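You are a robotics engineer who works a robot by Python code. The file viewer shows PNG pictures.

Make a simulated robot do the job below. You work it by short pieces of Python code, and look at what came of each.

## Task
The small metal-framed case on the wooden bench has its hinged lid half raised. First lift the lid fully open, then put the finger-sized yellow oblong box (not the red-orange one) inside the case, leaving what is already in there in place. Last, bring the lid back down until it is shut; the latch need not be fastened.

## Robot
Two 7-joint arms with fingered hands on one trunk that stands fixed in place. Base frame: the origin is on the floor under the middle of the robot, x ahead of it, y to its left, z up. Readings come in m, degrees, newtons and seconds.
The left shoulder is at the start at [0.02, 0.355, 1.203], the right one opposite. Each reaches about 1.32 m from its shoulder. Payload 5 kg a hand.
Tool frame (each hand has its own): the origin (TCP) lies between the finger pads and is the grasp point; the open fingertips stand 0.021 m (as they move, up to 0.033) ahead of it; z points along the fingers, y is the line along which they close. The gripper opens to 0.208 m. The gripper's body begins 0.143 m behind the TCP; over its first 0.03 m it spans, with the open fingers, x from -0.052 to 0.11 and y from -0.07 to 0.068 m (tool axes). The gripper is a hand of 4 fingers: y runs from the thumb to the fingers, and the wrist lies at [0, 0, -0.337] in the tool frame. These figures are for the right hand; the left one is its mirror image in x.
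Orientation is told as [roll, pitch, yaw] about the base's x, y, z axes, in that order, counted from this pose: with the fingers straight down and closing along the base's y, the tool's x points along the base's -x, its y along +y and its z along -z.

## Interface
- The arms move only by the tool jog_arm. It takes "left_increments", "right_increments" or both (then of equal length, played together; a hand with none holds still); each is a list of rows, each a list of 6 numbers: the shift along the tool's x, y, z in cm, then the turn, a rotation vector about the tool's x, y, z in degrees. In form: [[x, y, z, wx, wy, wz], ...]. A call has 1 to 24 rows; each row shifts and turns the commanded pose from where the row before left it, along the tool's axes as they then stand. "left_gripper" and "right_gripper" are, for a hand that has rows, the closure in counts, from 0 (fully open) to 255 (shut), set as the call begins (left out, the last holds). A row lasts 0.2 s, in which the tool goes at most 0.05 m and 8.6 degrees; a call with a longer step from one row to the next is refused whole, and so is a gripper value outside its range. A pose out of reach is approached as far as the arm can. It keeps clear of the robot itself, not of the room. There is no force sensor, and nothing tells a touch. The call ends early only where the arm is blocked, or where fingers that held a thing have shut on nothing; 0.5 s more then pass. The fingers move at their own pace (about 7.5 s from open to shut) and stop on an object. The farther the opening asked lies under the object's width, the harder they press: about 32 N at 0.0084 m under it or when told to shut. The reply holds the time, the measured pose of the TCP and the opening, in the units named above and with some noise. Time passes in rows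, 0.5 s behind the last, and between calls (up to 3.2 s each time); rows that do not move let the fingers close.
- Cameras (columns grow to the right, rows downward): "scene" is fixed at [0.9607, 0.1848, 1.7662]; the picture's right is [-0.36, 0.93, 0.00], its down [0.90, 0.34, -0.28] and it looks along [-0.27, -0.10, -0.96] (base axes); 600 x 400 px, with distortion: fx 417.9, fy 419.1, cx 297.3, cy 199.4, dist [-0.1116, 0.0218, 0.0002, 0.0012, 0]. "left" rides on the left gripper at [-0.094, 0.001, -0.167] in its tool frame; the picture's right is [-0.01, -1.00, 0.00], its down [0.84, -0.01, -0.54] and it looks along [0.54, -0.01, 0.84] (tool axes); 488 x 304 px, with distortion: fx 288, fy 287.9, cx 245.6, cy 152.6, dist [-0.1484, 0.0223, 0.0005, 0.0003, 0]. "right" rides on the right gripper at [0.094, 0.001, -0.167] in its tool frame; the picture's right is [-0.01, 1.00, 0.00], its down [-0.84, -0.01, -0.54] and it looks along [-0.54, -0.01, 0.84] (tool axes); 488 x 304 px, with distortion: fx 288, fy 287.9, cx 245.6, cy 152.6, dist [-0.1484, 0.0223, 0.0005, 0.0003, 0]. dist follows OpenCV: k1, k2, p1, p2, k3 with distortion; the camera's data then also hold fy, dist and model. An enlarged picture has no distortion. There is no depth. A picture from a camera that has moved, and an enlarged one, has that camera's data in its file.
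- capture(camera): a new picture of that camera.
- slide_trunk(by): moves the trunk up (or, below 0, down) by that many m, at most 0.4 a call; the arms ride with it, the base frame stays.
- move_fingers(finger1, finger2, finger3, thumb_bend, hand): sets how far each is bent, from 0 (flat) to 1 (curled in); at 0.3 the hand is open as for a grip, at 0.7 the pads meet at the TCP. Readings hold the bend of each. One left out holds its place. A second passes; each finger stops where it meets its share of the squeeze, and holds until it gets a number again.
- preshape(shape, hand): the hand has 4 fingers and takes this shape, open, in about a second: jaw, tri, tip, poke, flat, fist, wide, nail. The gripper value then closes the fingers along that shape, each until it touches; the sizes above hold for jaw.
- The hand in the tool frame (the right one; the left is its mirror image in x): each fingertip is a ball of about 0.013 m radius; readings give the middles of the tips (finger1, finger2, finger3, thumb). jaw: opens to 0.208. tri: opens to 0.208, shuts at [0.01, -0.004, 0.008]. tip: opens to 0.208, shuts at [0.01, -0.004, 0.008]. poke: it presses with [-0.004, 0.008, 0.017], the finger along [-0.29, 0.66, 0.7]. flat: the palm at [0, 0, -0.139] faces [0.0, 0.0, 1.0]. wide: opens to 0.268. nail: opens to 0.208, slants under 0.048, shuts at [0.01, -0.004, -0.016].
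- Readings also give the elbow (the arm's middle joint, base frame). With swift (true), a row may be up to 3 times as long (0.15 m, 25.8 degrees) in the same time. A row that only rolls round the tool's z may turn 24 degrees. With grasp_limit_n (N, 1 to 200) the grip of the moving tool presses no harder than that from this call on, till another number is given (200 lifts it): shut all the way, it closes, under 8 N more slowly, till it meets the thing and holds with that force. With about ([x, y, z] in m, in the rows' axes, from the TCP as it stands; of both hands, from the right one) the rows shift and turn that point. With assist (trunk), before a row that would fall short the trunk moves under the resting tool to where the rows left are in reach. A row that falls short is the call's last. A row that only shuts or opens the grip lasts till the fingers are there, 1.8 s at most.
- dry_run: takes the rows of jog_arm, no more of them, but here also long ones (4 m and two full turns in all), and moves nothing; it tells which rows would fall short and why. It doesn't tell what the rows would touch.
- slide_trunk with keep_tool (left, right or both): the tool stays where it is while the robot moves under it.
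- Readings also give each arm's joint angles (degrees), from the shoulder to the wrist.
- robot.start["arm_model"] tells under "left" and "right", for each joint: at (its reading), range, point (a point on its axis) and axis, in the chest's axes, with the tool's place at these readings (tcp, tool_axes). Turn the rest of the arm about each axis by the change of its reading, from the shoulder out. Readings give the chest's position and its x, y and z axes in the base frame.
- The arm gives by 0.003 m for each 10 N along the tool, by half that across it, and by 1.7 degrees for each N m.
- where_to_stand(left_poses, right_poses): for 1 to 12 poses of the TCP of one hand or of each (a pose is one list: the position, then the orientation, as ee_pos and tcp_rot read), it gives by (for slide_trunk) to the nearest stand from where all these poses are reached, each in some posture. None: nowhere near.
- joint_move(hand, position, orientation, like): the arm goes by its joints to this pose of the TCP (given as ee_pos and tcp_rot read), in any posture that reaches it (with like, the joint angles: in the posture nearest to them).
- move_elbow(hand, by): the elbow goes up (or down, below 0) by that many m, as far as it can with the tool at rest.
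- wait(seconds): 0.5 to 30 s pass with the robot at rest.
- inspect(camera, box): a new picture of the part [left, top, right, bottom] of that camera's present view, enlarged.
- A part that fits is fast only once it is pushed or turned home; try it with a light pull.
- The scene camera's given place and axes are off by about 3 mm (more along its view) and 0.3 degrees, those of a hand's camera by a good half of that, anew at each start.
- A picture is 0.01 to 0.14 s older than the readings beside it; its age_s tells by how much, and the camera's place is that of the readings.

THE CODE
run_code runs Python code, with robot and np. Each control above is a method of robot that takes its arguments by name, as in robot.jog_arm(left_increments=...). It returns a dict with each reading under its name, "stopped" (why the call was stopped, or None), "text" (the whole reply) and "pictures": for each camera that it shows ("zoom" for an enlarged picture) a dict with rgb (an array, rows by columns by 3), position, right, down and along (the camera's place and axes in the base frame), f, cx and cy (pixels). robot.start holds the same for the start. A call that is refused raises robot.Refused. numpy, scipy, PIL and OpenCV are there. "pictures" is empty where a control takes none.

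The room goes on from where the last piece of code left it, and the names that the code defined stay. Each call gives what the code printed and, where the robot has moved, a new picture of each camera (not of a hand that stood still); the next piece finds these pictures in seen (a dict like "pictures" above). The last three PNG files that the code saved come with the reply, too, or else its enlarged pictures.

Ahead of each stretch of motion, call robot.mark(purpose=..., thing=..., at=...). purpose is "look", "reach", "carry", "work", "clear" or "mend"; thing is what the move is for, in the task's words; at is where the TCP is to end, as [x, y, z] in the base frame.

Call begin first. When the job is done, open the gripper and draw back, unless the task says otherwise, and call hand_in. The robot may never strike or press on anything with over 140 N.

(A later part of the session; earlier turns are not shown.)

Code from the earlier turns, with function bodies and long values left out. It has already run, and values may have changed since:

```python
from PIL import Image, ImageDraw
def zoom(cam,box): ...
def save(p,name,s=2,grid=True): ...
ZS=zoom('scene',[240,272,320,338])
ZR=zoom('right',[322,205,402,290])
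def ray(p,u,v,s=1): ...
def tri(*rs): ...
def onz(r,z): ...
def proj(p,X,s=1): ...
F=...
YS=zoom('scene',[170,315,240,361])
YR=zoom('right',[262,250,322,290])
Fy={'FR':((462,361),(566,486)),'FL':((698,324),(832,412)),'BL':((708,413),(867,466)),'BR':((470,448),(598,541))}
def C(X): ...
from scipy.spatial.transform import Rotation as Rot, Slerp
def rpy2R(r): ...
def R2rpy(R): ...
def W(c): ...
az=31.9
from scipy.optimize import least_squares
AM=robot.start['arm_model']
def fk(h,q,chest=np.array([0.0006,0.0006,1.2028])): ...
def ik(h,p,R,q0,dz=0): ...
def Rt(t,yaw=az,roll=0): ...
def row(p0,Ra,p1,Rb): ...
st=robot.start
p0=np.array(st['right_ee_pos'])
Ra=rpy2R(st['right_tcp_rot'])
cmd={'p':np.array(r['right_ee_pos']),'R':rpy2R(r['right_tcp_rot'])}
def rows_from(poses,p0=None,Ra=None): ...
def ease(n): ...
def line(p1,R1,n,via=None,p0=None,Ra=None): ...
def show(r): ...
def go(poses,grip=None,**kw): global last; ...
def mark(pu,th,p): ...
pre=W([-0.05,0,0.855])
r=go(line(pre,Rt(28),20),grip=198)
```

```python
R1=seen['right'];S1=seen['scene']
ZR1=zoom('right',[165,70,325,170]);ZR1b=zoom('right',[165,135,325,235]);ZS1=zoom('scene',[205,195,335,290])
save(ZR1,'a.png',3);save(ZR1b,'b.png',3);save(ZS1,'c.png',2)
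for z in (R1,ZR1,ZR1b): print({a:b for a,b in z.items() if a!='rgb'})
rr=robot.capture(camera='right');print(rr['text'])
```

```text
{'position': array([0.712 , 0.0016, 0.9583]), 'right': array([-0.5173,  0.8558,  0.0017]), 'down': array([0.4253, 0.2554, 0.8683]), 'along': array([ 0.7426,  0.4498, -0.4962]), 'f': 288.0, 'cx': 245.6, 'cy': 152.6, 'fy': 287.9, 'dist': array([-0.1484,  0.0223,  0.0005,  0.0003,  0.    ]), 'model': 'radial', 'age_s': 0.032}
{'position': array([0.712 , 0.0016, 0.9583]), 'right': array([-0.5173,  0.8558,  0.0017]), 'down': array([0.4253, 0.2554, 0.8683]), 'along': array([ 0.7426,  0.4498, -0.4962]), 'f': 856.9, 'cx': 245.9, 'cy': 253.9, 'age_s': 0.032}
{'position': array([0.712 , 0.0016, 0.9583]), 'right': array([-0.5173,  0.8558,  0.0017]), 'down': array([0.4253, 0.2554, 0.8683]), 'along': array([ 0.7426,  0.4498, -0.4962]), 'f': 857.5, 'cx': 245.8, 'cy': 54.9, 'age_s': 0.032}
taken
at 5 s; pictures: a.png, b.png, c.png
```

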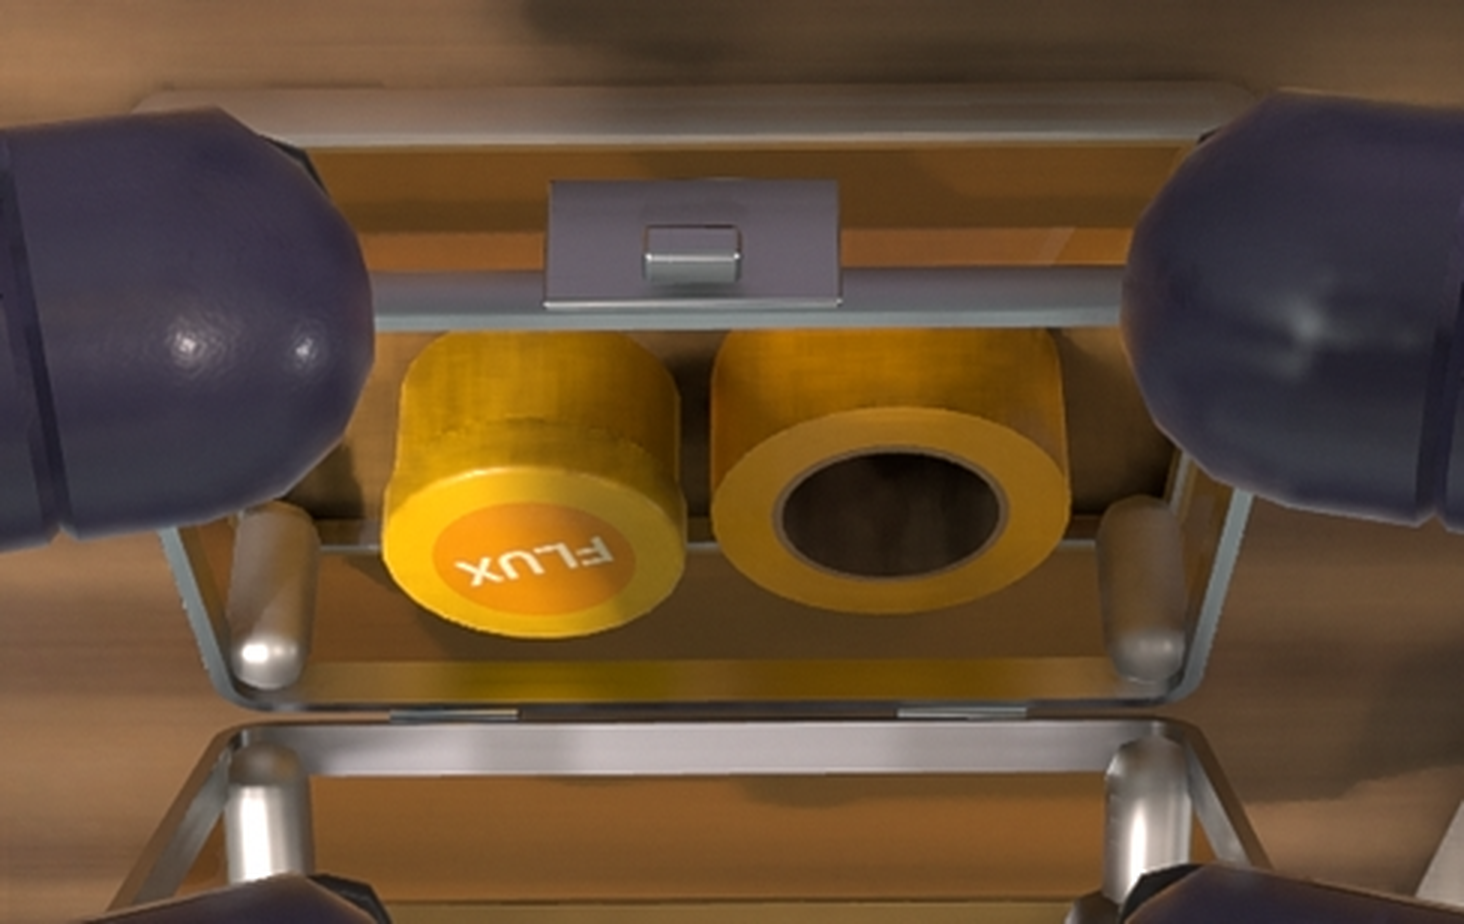

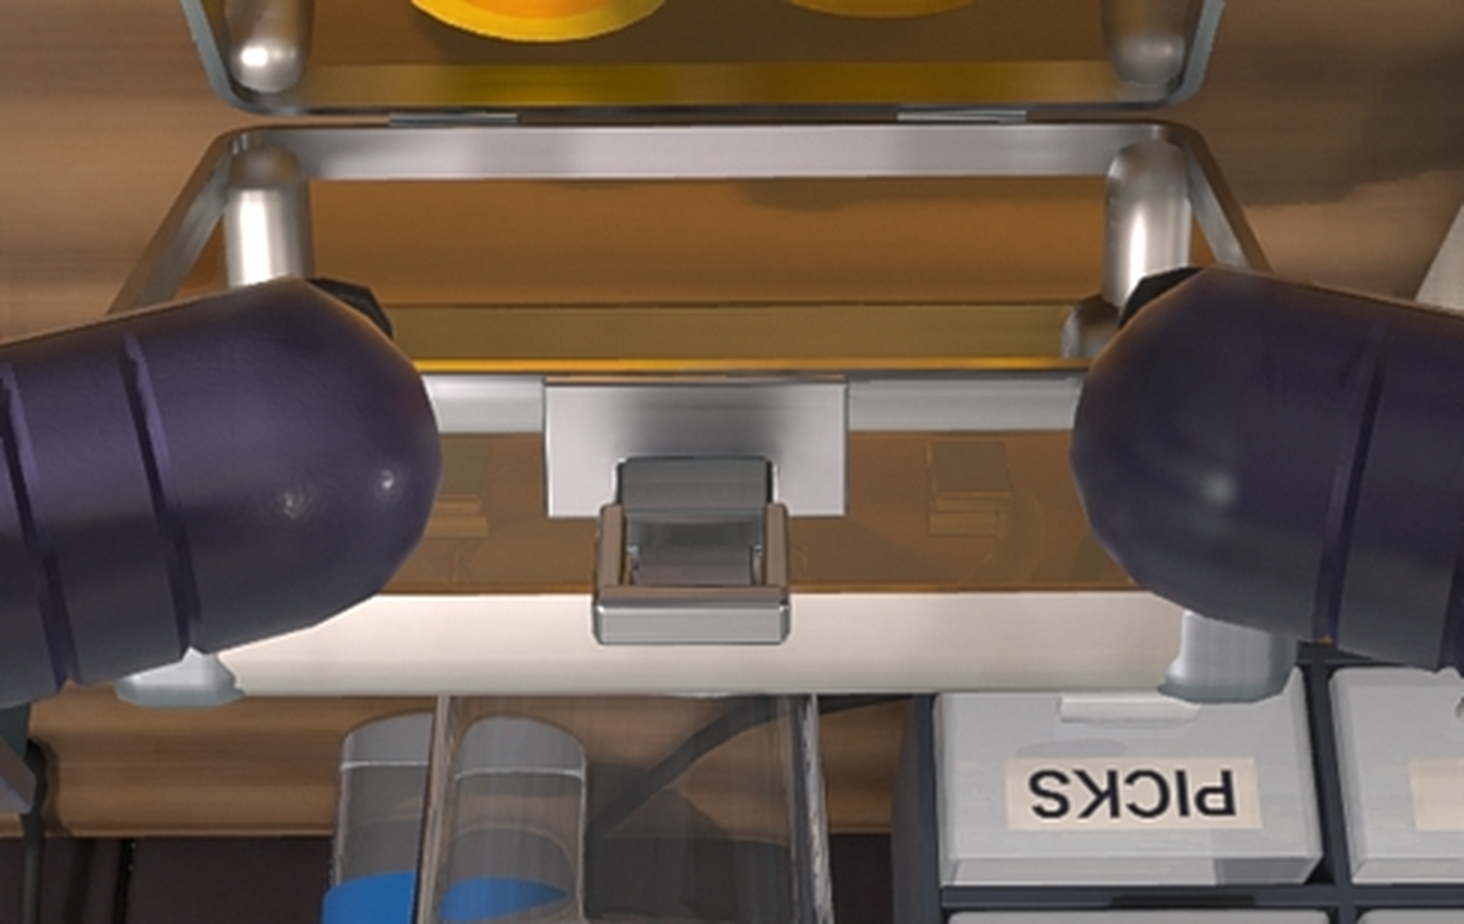

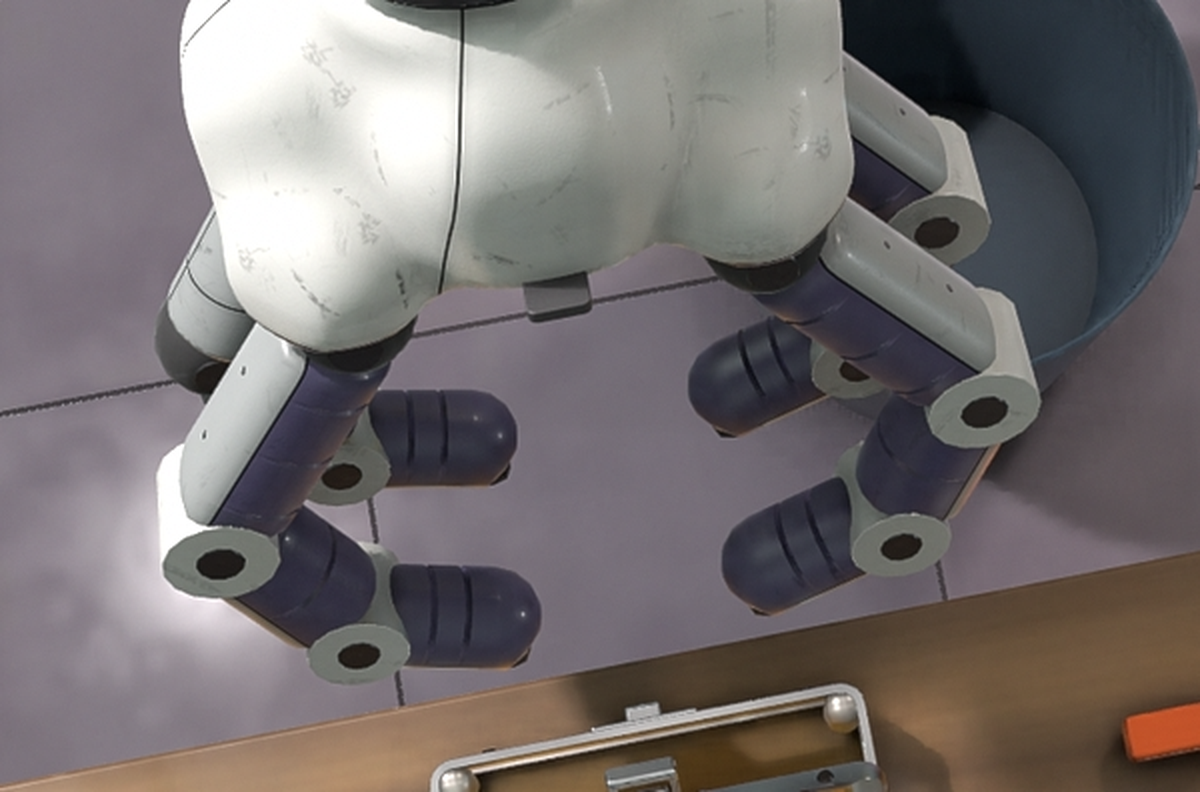

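```python
pT=np.array(r['right_ee_pos']);RT=rpy2R(r['right_tcp_rot']);tipsW=[pT+RT@np.array(t) for t in r['right_fingertips']]
print(proj(ZS1,np.array(tipsW),2));print(proj(ZR1,np.array(tipsW),3));print(proj(ZR1b,np.array(tipsW),3))
obs=[] # (name, cam kind, pic, scale, uv, sigma px)
for k,(a,b) in F.items():
    sg=2 if k in('brivR','brivL','lrivR','lrivL') or 'plate' in k else 6
    obs+=[(k,'s',ZS,2,a,sg),(k,'r',ZR,3,b,sg)]
for k,uv in {'plate_lid_lowR':(544,378),'plate_lid_lowL':(848,379),'plate_lid_upR':(549,517),'plate_lid_upL':(845,515)}.items(): obs.append((k,'r',ZR1b,3,uv,3))
for k,uv in {'fluxtop':(534,557),'tapetop':(891,513),'hook':(692,262),'postBR':(268,655)}.items(): obs.append((k,'r',ZR1,3,uv,5))
for k,a,b,c in [('bplate_upR',(544,305),(583,272),(469,132)),('bplate_upL',(843,304),(722,227),(617,102)),('bplate_loR',(551,181),(562,213),None),('bplate_loL',(837,180),(696,168),None),
   ('hingeR_in',(519,714),(643,499),None),('hingeL_in',(898,711),(853,433),None),('hingeL_out',(1027,711),(930,411),None)]:
    obs+=[(k,'r',ZR1,3,a,3),(k,'r',ZR,3,b,2)]
    if c: obs.append((k,'s',ZS,2,c,2))
for k,(a,b) in Fy.items(): obs+=[('y'+k,'s',YS,2,a,3),('y'+k,'r',YR,3,b,3)]
fixed=[(tipsW[0],'s',ZS1,2,(736,385),3),(tipsW[1],'s',ZS1,2,(773,561),3),(tipsW[2],'s',ZS1,2,(491,616),3),(tipsW[3],'s',ZS1,2,(470,437),3)]
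def adj(p,d):
    q=dict(p);M=np.array([p['right'],p['down'],p['along']]).T
    M2=M@Rot.from_rotvec(d[3:]).as_matrix();q['position']=p['position']+M@d[:3]
    q['right'],q['down'],q['along']=M2.T;return q
def bundle():
    global dS,dR,PB
    names=sorted({o[0] for o in obs})
    X0=np.array([tri(*[ray(o[2],*o[4],o[3]) for o in obs if o[0]==n])[0] for n in names])
    def f(x):
        d={'s':x[:6],'r':x[6:12]};X=x[12:].reshape(-1,3);res=[]
        for n,c,p,s,uv,sg in obs: res+=list((proj(adj(p,d[c]),X[names.index(n)],s)[0]-uv)/sg)
        for Xf,c,p,s,uv,sg in fixed: res+=list((proj(adj(p,d[c]),Xf,s)[0]-uv)/sg)
        res+=list(x[:6]/[.003,.003,.005,.005,.005,.005])+list(x[6:12]/[.0017,.0017,.0025,.003,.003,.003])
        return np.array(res)
    s=least_squares(f,np.r_[np.zeros(12),X0.ravel()],x_scale=0.001,loss='soft_l1')
    dS,dR=s.x[:6],s.x[6:12];PB=dict(zip(names,s.x[12:].reshape(-1,3)))
    print('cost',s.cost,len(s.fun),dS,dR)
bundle()
for n in PB: print(n,C(PB[n]))
```

```text
[[733.3259 368.1768]
 [768.1177 541.9926]
 [491.2991 596.4604]
 [464.9091 421.5989]]
[[1280.7518  319.1657]
 [1205.1942 1035.159 ]
 [ 256.0841 1040.6795]
 [ 135.4102  332.9734]]
[[1280.8313 -278.1449]
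 [1205.2208  438.3498]
 [ 255.4462  443.8741]
 [ 134.6878 -264.3275]]
cost 10.553737390164555 152 [ 0.0002 -0.0021 -0.0012  0.0029 -0.0006  0.0033] [-0.0021  0.0015  0.0033 -0.0054 -0.0007  0.0035]
bplate_loL [-0.0003  0.0114  0.7731]
bplate_loR [-0.0059 -0.018   0.7777]
bplate_upL [-0.0041  0.0112  0.7927]
bplate_upR [-0.004  -0.0185  0.7924]
brivL [-0.0039  0.0423  0.79  ]
brivR [-0.0044 -0.0476  0.7895]
fluxtop [ 0.0468 -0.0238  0.788 ]
hingeL_in [0.0709 0.0195 0.7956]
hingeL_out [0.0756 0.0363 0.7929]
hingeR_in [ 0.0781 -0.0283  0.791 ]
hook [-0.0076 -0.0035  0.79  ]
latch topL [0.0162 0.0044 0.8822]
latch topR [ 0.0161 -0.0122  0.8821]
lidcornerR [ 0.0511 -0.0589  0.8695]
lrivL [0.0258 0.0418 0.855 ]
lrivR [ 0.0253 -0.0479  0.8546]
plate_lid_lowL [0.0233 0.0111 0.8535]
plate_lid_lowR [ 0.0232 -0.0185  0.8531]
plate_lid_upL [0.0342 0.0106 0.863 ]
plate_lid_upR [ 0.0341 -0.0187  0.8629]
postBR [ 0.0666 -0.0584  0.789 ]
postFL [0.0042 0.0508 0.7889]
postFR [ 0.0035 -0.058   0.7885]
tapetop [0.0437 0.0183 0.7847]
yBL [ 0.0953 -0.1726  0.7748]
yBR [ 0.0934 -0.2057  0.7751]
yFL [ 0.0833 -0.1722  0.7753]
yFR [ 0.0818 -0.205   0.7752]
at 5 s; pictures: none, as the robot has not moved
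```

```python
print(pT+RT@[0.094,0.001,-0.167],R1['position'],r['pictures'].keys())
if 'right' in r['pictures']: print({a:b for a,b in r['pictures']['right'].items() if a!='rgb'})
c0=robot.start['pictures']['right'];p00=np.array(st['right_ee_pos']);R00=rpy2R(st['right_tcp_rot'])
camT=R00.T@(c0['position']-p00);camM=R00.T@np.array([c0['right'],c0['down'],c0['along']]).T
print(camT,camM)
def tool_from_cam(c):
    M=np.array([c['right'],c['down'],c['along']]).T;R=Rot.from_matrix(M@camM.T).as_matrix();return c['position']-R@camT,R
pT2,RT2=tool_from_cam(R1);print(pT2,pT,cmd['p'],R2rpy(RT2))
print(rr.keys())
```

```text
[0.7133 0.     0.9575] [0.712  0.0016 0.9583] dict_keys([])
[ 0.095   0.0056 -0.1657] [[-0.0153 -0.8432 -0.5373]
 [ 0.9999 -0.0129 -0.0083]
 [ 0.     -0.5374  0.8434]]
[0.8521 0.0817 0.8559] [0.8504 0.0838 0.8531] [0.849  0.0804 0.855 ] [ -0.3527 -27.7479  32.0938]
dict_keys(['stopped', 'text', 'taken', 'pictures'])
at 5 s; pictures: none, as the robot has not moved
```

```python
camT=np.array([0.094,0.001,-0.167])
pT2,RT2=tool_from_cam(R1);print(pT2,pT2-cmd['p'],tool_from_cam(c0)[0]-p00)
tipsW=[pT2+RT2@np.array(t) for t in r['right_fingertips']]
def ball_outline(p,X,rad=0.013,n=48):
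    d=X-p['position'];L=np.linalg.norm(d);d=d/L;e1=np.cross(d,[0,1,0.1]);e1/=np.linalg.norm(e1);e2=np.cross(d,e1)
    rr=rad*np.sqrt(1-(rad/L)**2);c=X-d*rad*rad/L
    return np.array([c+rr*(np.cos(t)*e1+np.sin(t)*e2) for t in np.linspace(0,2*np.pi,n)])
def overlay(p,name,s,curves,d=None):
    im=Image.fromarray(p['rgb'].astype(np.uint8)); im=im.resize((im.width*s,im.height*s),Image.LANCZOS);dr=ImageDraw.Draw(im)
    q=p if d is None else adj(p,d)
    for c in curves: dr.line([tuple(x) for x in proj(q,np.array(c),s)],fill=(0,255,0),width=1)
    im.save(name)
for p,n,s in [(ZR1,'a.png',3),(ZR1b,'b.png',3),(ZS1,'c.png',2)]:
    overlay(p,n,s,[ball_outline(p,X) for X in tipsW]);print(proj(p,np.array(tipsW),s))
```

```text
[0.8494 0.0854 0.8543] [ 0.0004  0.005  -0.0007] [-0.0014  0.0045 -0.0013]
[[1312.3031  332.3237]
 [1231.6737 1049.3756]
 [ 279.1302 1055.3589]
 [ 162.8397  346.4302]]
[[1312.4048 -264.9777]
 [1231.7189  452.5763]
 [ 278.5084  458.5638]
 [ 162.1365 -250.8613]]
[[740.1528 366.1875]
 [775.2085 539.7592]
 [498.0502 594.1034]
 [471.4488 419.4737]]
at 5 s; pictures: a.png, b.png, c.png
```

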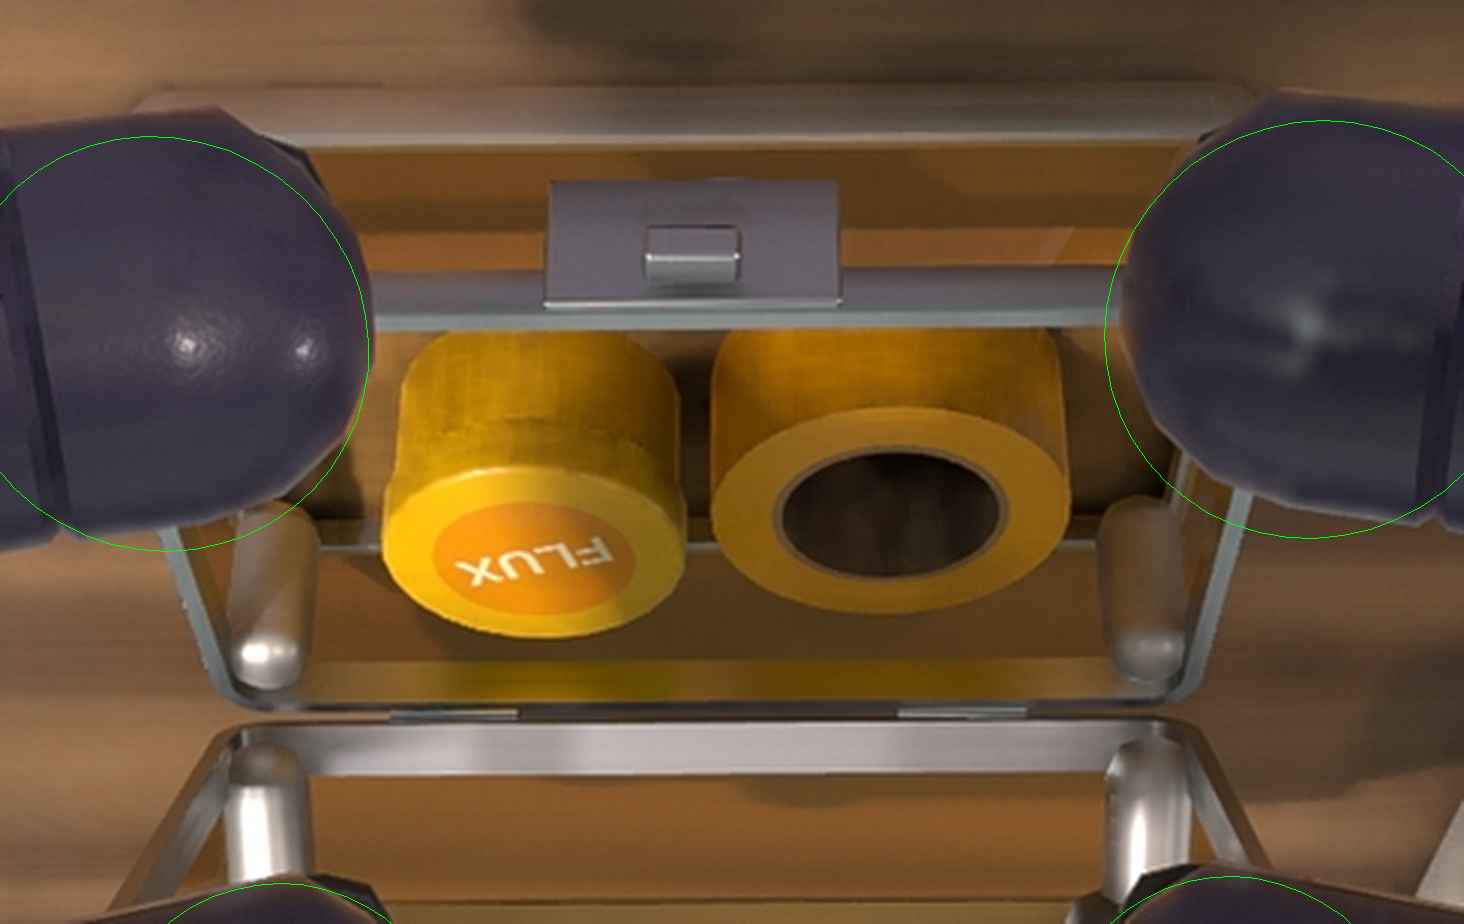

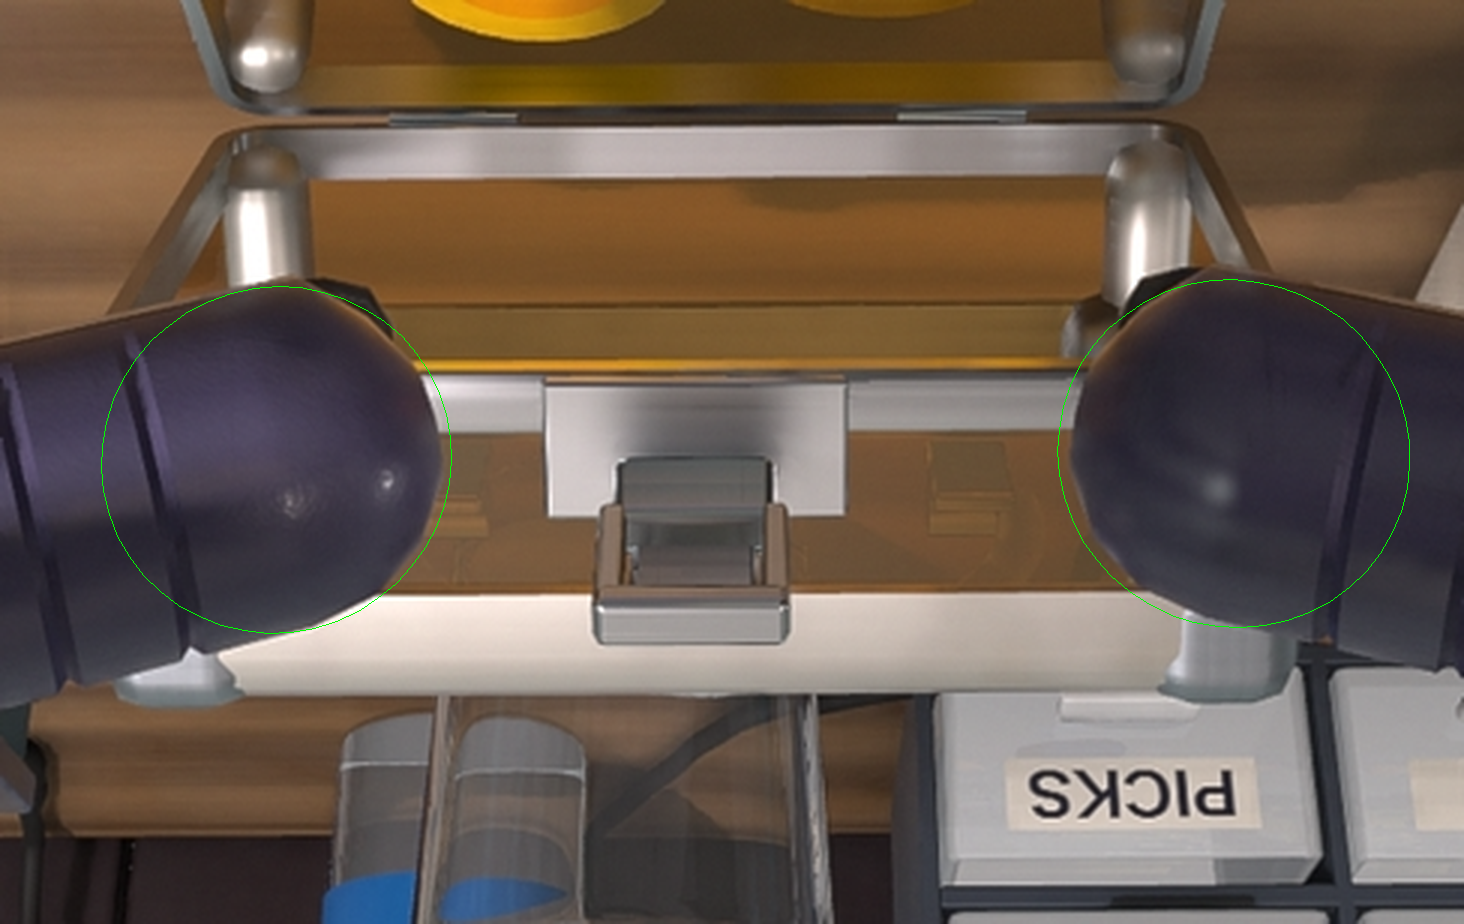

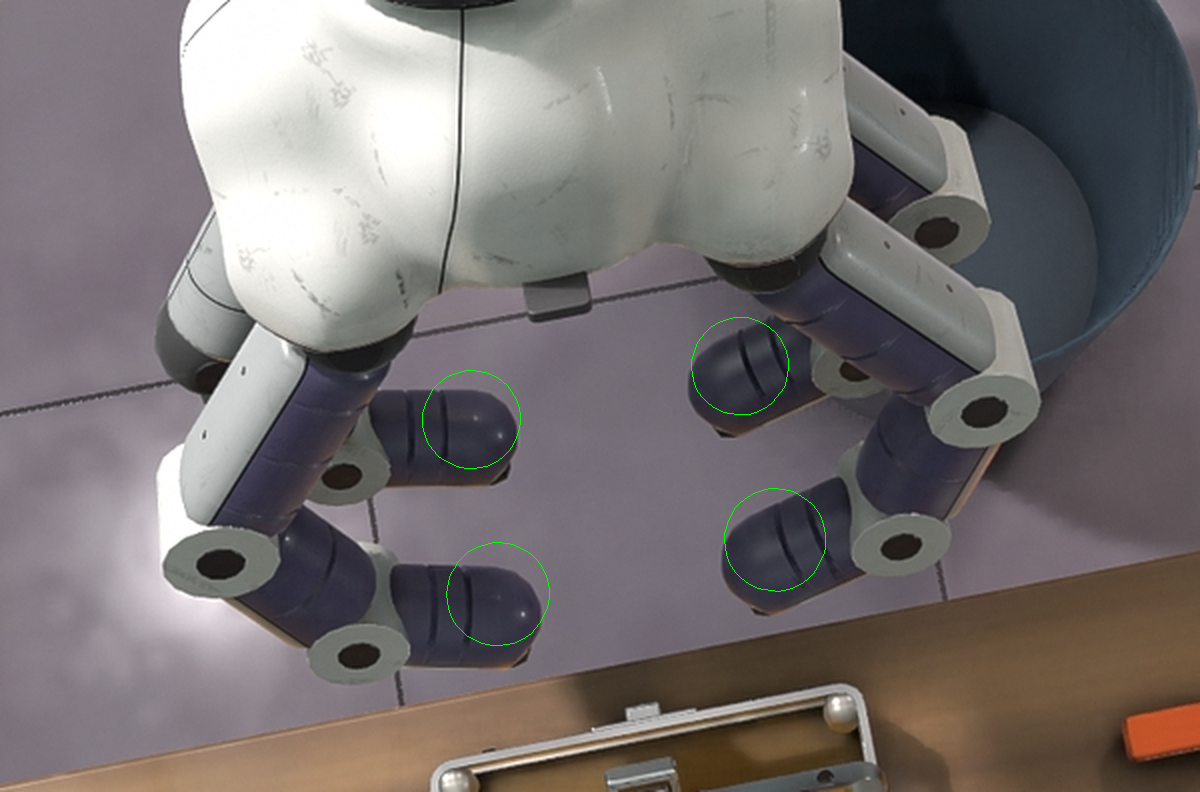

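```python
fixed=[(tipsW[0],'s',ZS1,2,(736,385),3),(tipsW[1],'s',ZS1,2,(773,561),3),(tipsW[2],'s',ZS1,2,(491,616),3),(tipsW[3],'s',ZS1,2,(470,437),3),
(tipsW[0],'r',ZR1,3,(1323,304),8),(tipsW[3],'r',ZR1,3,(172,320),8),(tipsW[1],'r',ZR1b,3,(1234,445),8),(tipsW[2],'r',ZR1b,3,(277,455),8)]
bundle()
a=(PB['brivL']-PB['brivR']+PB['lrivL']-PB['lrivR']);a[2]=0;a/=np.linalg.norm(a)
u=np.array([a[1],-a[0],0]);az=float(np.degrees(np.arctan2(u[1],u[0])));print(az)
O=(PB['brivL']+PB['brivR'])/2;O[2]=0;Cm=np.array([u,a,[0,0,1]]);print(O)
for n in PB: print(n,C(PB[n]))
def onplane(rr,ax,val):
    o,d=rr;o=C(o);d=Cm@d;return o+d*(val-o[ax])/d[ax]
A=adj(ZR1,dR);B=adj(ZR1b,dR);S=adj(ZS,dS)
print('front rim top',onplane(ray(A,900,303,3),0,0.0),'bottom',onplane(ray(A,700,85,3),0,0.003))
for z in (0.790,0.792):
    print('rim inner',onplane(ray(A,900,327,3),2,z),'back rim',onplane(ray(A,700,706,3),2,z),'hinge',onplane(ray(A,960,712,3),2,z))
for nm,pts,z in [('flux',[(384,550),(686,550),(534,466),(534,638)],PB['fluxtop'][2]),('tape',[(712,510),(1070,510),(891,407),(891,613)],PB['tapetop'][2])]:
    print(nm,[onplane(ray(A,*uv,3),2,z) for uv in pts])
print('y bottom',C(tri(ray(adj(YS,dS),719,322,2),ray(adj(YR,dR),820,315,3))[0]))
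print('lid top bar rays',[ (C(ray(B,700,v,3)[0]),Cm@ray(B,700,v,3)[1]) for v in (693,)])
print([C(X) for X in tipsW])
```

```text
cost 12.525295690925933 160 [ 0.0008 -0.0022 -0.0006  0.0033  0.0008  0.0035] [-0.      0.0005  0.003  -0.0031 -0.0016  0.0047]
31.528939150055937
[0.8879 0.1037 0.    ]
bplate_loL [0.0019 0.0141 0.773 ]
bplate_loR [-0.0031 -0.0152  0.7773]
bplate_upL [-0.      0.0139  0.7911]
bplate_upR [ 0.0002 -0.0158  0.7907]
brivL [-0.      0.045   0.7885]
brivR [ 0.     -0.045   0.7878]
fluxtop [ 0.0511 -0.0209  0.7863]
hingeL_in [0.075  0.0227 0.7939]
hingeL_out [0.0795 0.0394 0.7913]
hingeR_in [ 0.082  -0.0252  0.7896]
hook [-0.0035 -0.0008  0.7883]
latch topL [0.0204 0.0071 0.8808]
latch topR [ 0.0204 -0.0095  0.8806]
lidcornerR [ 0.0556 -0.056   0.8678]
lrivL [0.0298 0.0446 0.8536]
lrivR [ 0.0298 -0.0452  0.853 ]
plate_lid_lowL [0.0274 0.0139 0.8521]
plate_lid_lowR [ 0.0275 -0.0157  0.8516]
plate_lid_upL [0.0383 0.0134 0.8615]
plate_lid_upR [ 0.0384 -0.0159  0.8614]
postBR [ 0.0711 -0.0555  0.7872]
postFL [0.008  0.0535 0.7874]
postFR [ 0.008  -0.0554  0.7868]
tapetop [0.0477 0.0212 0.783 ]
yBL [ 0.1006 -0.1696  0.7727]
yBR [ 0.0989 -0.2027  0.7729]
yFL [ 0.0886 -0.1692  0.7732]
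yFR [ 0.0873 -0.202   0.7731]
front rim top [-0.      0.0198  0.791 ] bottom [ 0.003  -0.0003  0.7583]
rim inner [0.0049 0.02   0.79  ] back rim [ 0.0796 -0.002   0.79  ] hinge [0.0817 0.0311 0.79  ]
rim inner [0.0025 0.0198 0.792 ] back rim [ 0.0762 -0.002   0.792 ] hinge [0.0783 0.0308 0.792 ]
flux [array([ 0.0494, -0.0385,  0.7863]), array([ 0.0501, -0.003 ,  0.7863]), array([ 0.0331, -0.0195,  0.7863]), array([ 0.069 , -0.0224,  0.7863])]
tape [array([0.0467, 0.0001, 0.783 ]), array([0.0474, 0.0421, 0.783 ]), array([0.0274, 0.0203, 0.783 ]), array([0.0692, 0.022 , 0.783 ])]
y bottom [ 0.0888 -0.1687  0.7604]
lid top bar rays [(array([-0.2005,  0.0049,  0.9573]), array([ 0.9508, -0.023 , -0.3089]))]
[array([-0.0754,  0.0406,  0.854 ]), array([-0.024 ,  0.0411,  0.8809]), array([-0.0235, -0.0309,  0.8809]), array([-0.0745, -0.0324,  0.8539])]
at 5 s; pictures: none, as the robot has not moved
```

```python
cmd['p']=cmd['p']+np.array([0.0,0.0048,-0.0009])   # work in the frame of the camera data
H=np.array([0.080,0,0.7915])
def lidpt(th,rho,h,v=0):
    t=np.radians(th);return H+rho*np.array([-np.cos(t),0,np.sin(t)])+h*np.array([np.sin(t),0,np.cos(t)])+[0,v,0]
FAR=np.array([-0.029,0,-0.015]);NEAR=np.array([0.029,0,-0.015])
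def at(c,off,R): return (W(c)-R@off,R)
def openpose(th,tilt=28):
    rho=np.interp(th,[49,100],[0.078,0.072]);h=-np.sqrt(0.013**2-max(0,0.0765-rho)**2)
    return at(lidpt(th,rho,h),FAR,Rt(tilt,az))
p1,R_=openpose(45)
path=line(p1,R_,7,via=[at([-0.008,0,0.836],FAR,R_)[0]])+[openpose(t) for t in np.linspace(45,70,9)[1:]]
for p,R in path: print(C(p+R@FAR),C(p+R@NEAR))
mark('work','lid of the case',path[-1][0])
r=go(path)
def look(boxR=[150,100,340,230],boxS=[225,250,345,360]):
    global zr,zs,pc,Rc
    zr=zoom('right',boxR);zs=zoom('scene',boxS);pc,Rc=tool_from_cam(zr)
    print('tool-cmd',Cm@(pc-cmd['p']),R2rpy(Rc));print(np.array([C(pc+Rc@np.array(t)) for t in last['right_fingertips']]))
def model(th,d=(0,0,0)):
    d=np.array(d);cs=[[W(np.array([uu,vv,0.791])+d) for uu,vv in [(0.001,-0.063),(0.001,0.062),(0.079,0.062),(0.079,-0.063),(0.001,-0.063)]]]
    cs.append([W(np.array([0,vv,zz])+d) for vv,zz in [(-0.0158,0.791),(0.0139,0.791),(0.0139,0.7755),(-0.0158,0.7755),(-0.0158,0.791)]])
    for h in (0,0.038):
        cs.append([W(lidpt(th,rho,h,v)+d) for rho,v in [(0.001,-0.063),(0.001,0.062),(0.0795,0.062),(0.0795,-0.063),(0.001,-0.063)]])
    for c,rad in [((0.051,-0.021,0.7863),0.018),((0.048,0.021,0.783),0.021)]:
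        cs.append([W(np.array(c)+d+rad*np.array([np.cos(t),np.sin(t),0])) for t in np.linspace(0,2*np.pi,40)])
    for v in (-0.045,0.045): 
        c=lidpt(th,0.0797,0.0027,v)+d
        cs.append([W(c+[0,-0.002,0]),W(c+[0,0.002,0])])
    return cs
look([130,20,360,230])
overlay(zr,'a.png',3,model(70),dR);overlay(zs,'b.png',2,model(70),dS)
```

```text
[-0.0214  0.004   0.8736] [-0.0727  0.0036  0.8463]
[-0.0165  0.0028  0.8628] [-0.0677  0.0026  0.8356]
[-0.0099  0.0017  0.8521] [-0.0611  0.0015  0.8249]
[-0.0023  0.0008  0.8439] [-0.0535  0.0007  0.8167]
[0.0052 0.0003 0.8392] [-0.046   0.0002  0.812 ]
[0.0116 0.     0.8376] [-0.0396  0.      0.8103]
[ 0.0157 -0.      0.8375] [-0.0356 -0.      0.8102]
[0.0183 0.     0.8409] [-0.033  -0.      0.8137]
[0.0212 0.     0.844 ] [-0.03    0.      0.8168]
[0.0244 0.     0.8468] [-0.0268  0.      0.8196]
[0.0277 0.     0.8495] [-0.0235  0.      0.8222]
[ 0.0311 -0.      0.8519] [-0.0201 -0.      0.8247]
[ 0.0346 -0.      0.8542] [-0.0166 -0.      0.8269]
[0.0382 0.     0.8562] [-0.013  0.     0.829]
[ 0.042 -0.     0.858] [-0.0092 -0.      0.8308]
t 8.7 stopped None pos [0.9086 0.1131 0.8315] case [ 0.0225 -0.0028  0.8315] rot [-0.1, -27.9, 31.5] err [ 0.0007 -0.0028  0.0003]
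width 0.0474 bend [0.66, 0.66, 0.66, 0.52] tips [[0.029, 0.0363, -0.0152], [-0.029, 0.0363, -0.0151], [-0.0288, -0.0357, -0.0147], [0.0289, -0.0367, -0.0146]] q [87.7, 5.8, -95.9, 69.0, -106.5, 60.3, 127.0]
tips case [[-0.0102  0.0336  0.8313]
 [ 0.0412  0.0335  0.8584]
 [ 0.0411 -0.0385  0.858 ]
 [-0.0099 -0.0394  0.8309]]
tool-cmd [-0.0014 -0.0001 -0.    ] [ -0.1791 -28.1965  31.6772]
[[-0.0108  0.0361  0.8307]
 [ 0.0404  0.0362  0.858 ]
 [ 0.0405 -0.0358  0.8578]
 [-0.0103 -0.0369  0.8304]]
at 10 s; pictures: scene, right, a.png, b.png
```

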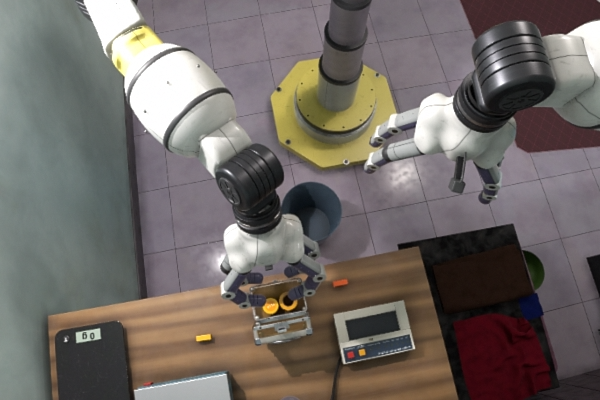

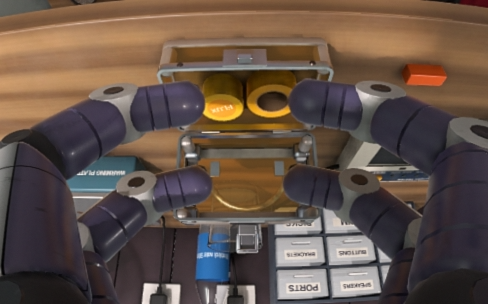

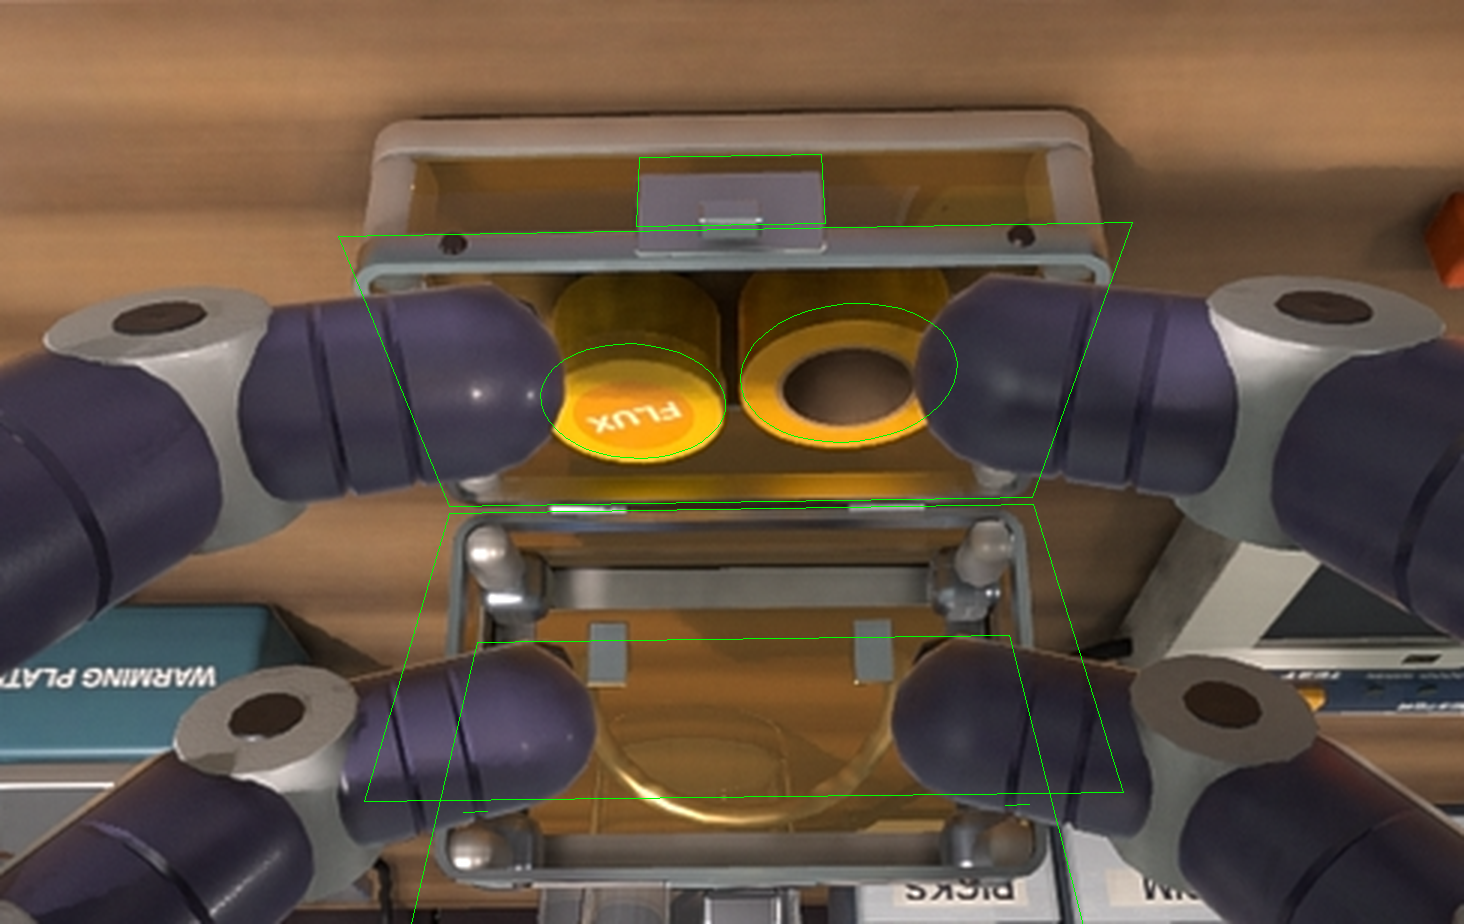

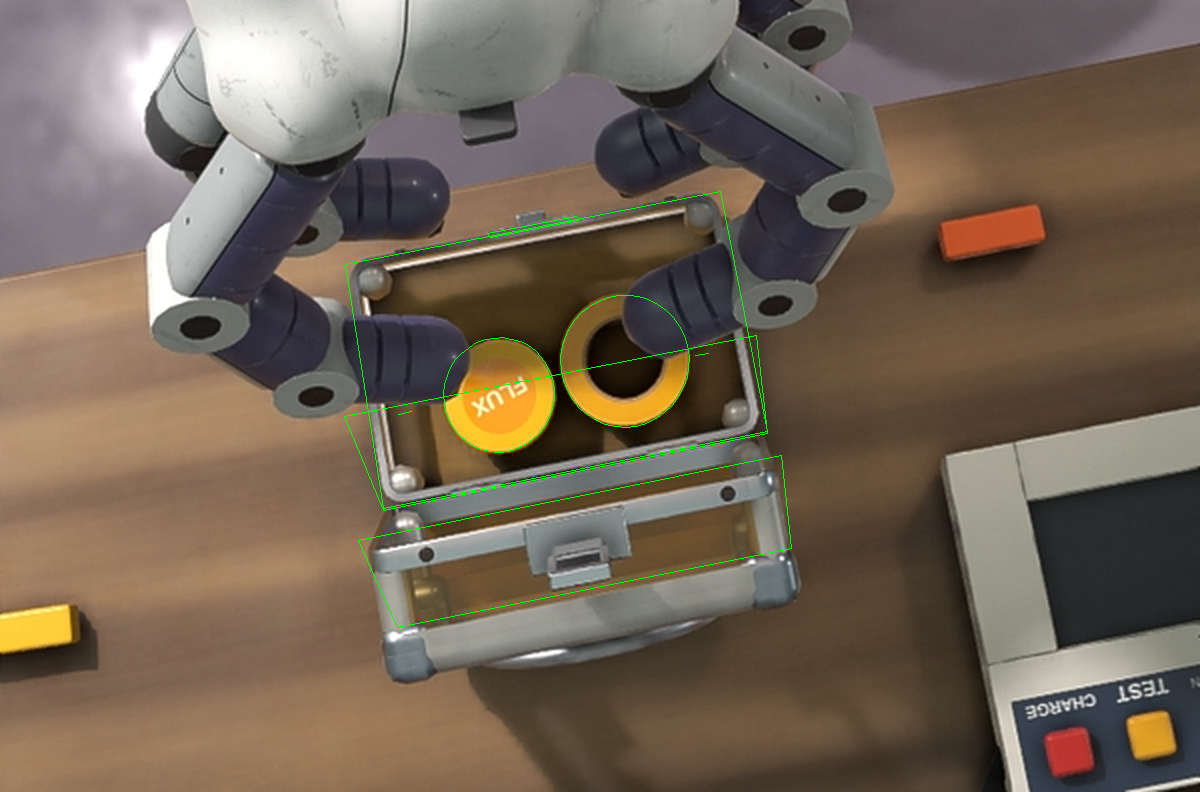

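```python
zr_old=zr;zs_old=zs
look([140,25,350,260],[235,265,330,355])
overlay(zr,'a.png',3,model(103),dR);overlay(zs,'b.png',2,model(103),dS)
zr2=zoom('right',[150,25,340,145]);save(zr2,'c.png',3)
A=adj(zr_old,dR);S=adj(zs_old,dS)
for n,a_,b_ in [('brivR',(453,243),(400,251)),('brivL',(1021,237),(671,198))]:
    X,e=tri(ray(A,*a_,3),ray(S,*b_,2));print(n,C(X),e)
```

```text
tool-cmd [-0.0015 -0.0003 -0.0001] [ -0.1792 -28.2175  31.6766]
[[-0.0109  0.0359  0.8307]
 [ 0.0403  0.0361  0.858 ]
 [ 0.0404 -0.0359  0.8578]
 [-0.0104 -0.0371  0.8304]]
brivR [ 0.0005 -0.0446  0.7934] [0.0, 0.0]
brivL [0.0006 0.0449 0.794 ] [0.0007, 0.0007]
at 10 s; pictures: a.png, b.png, c.png
```

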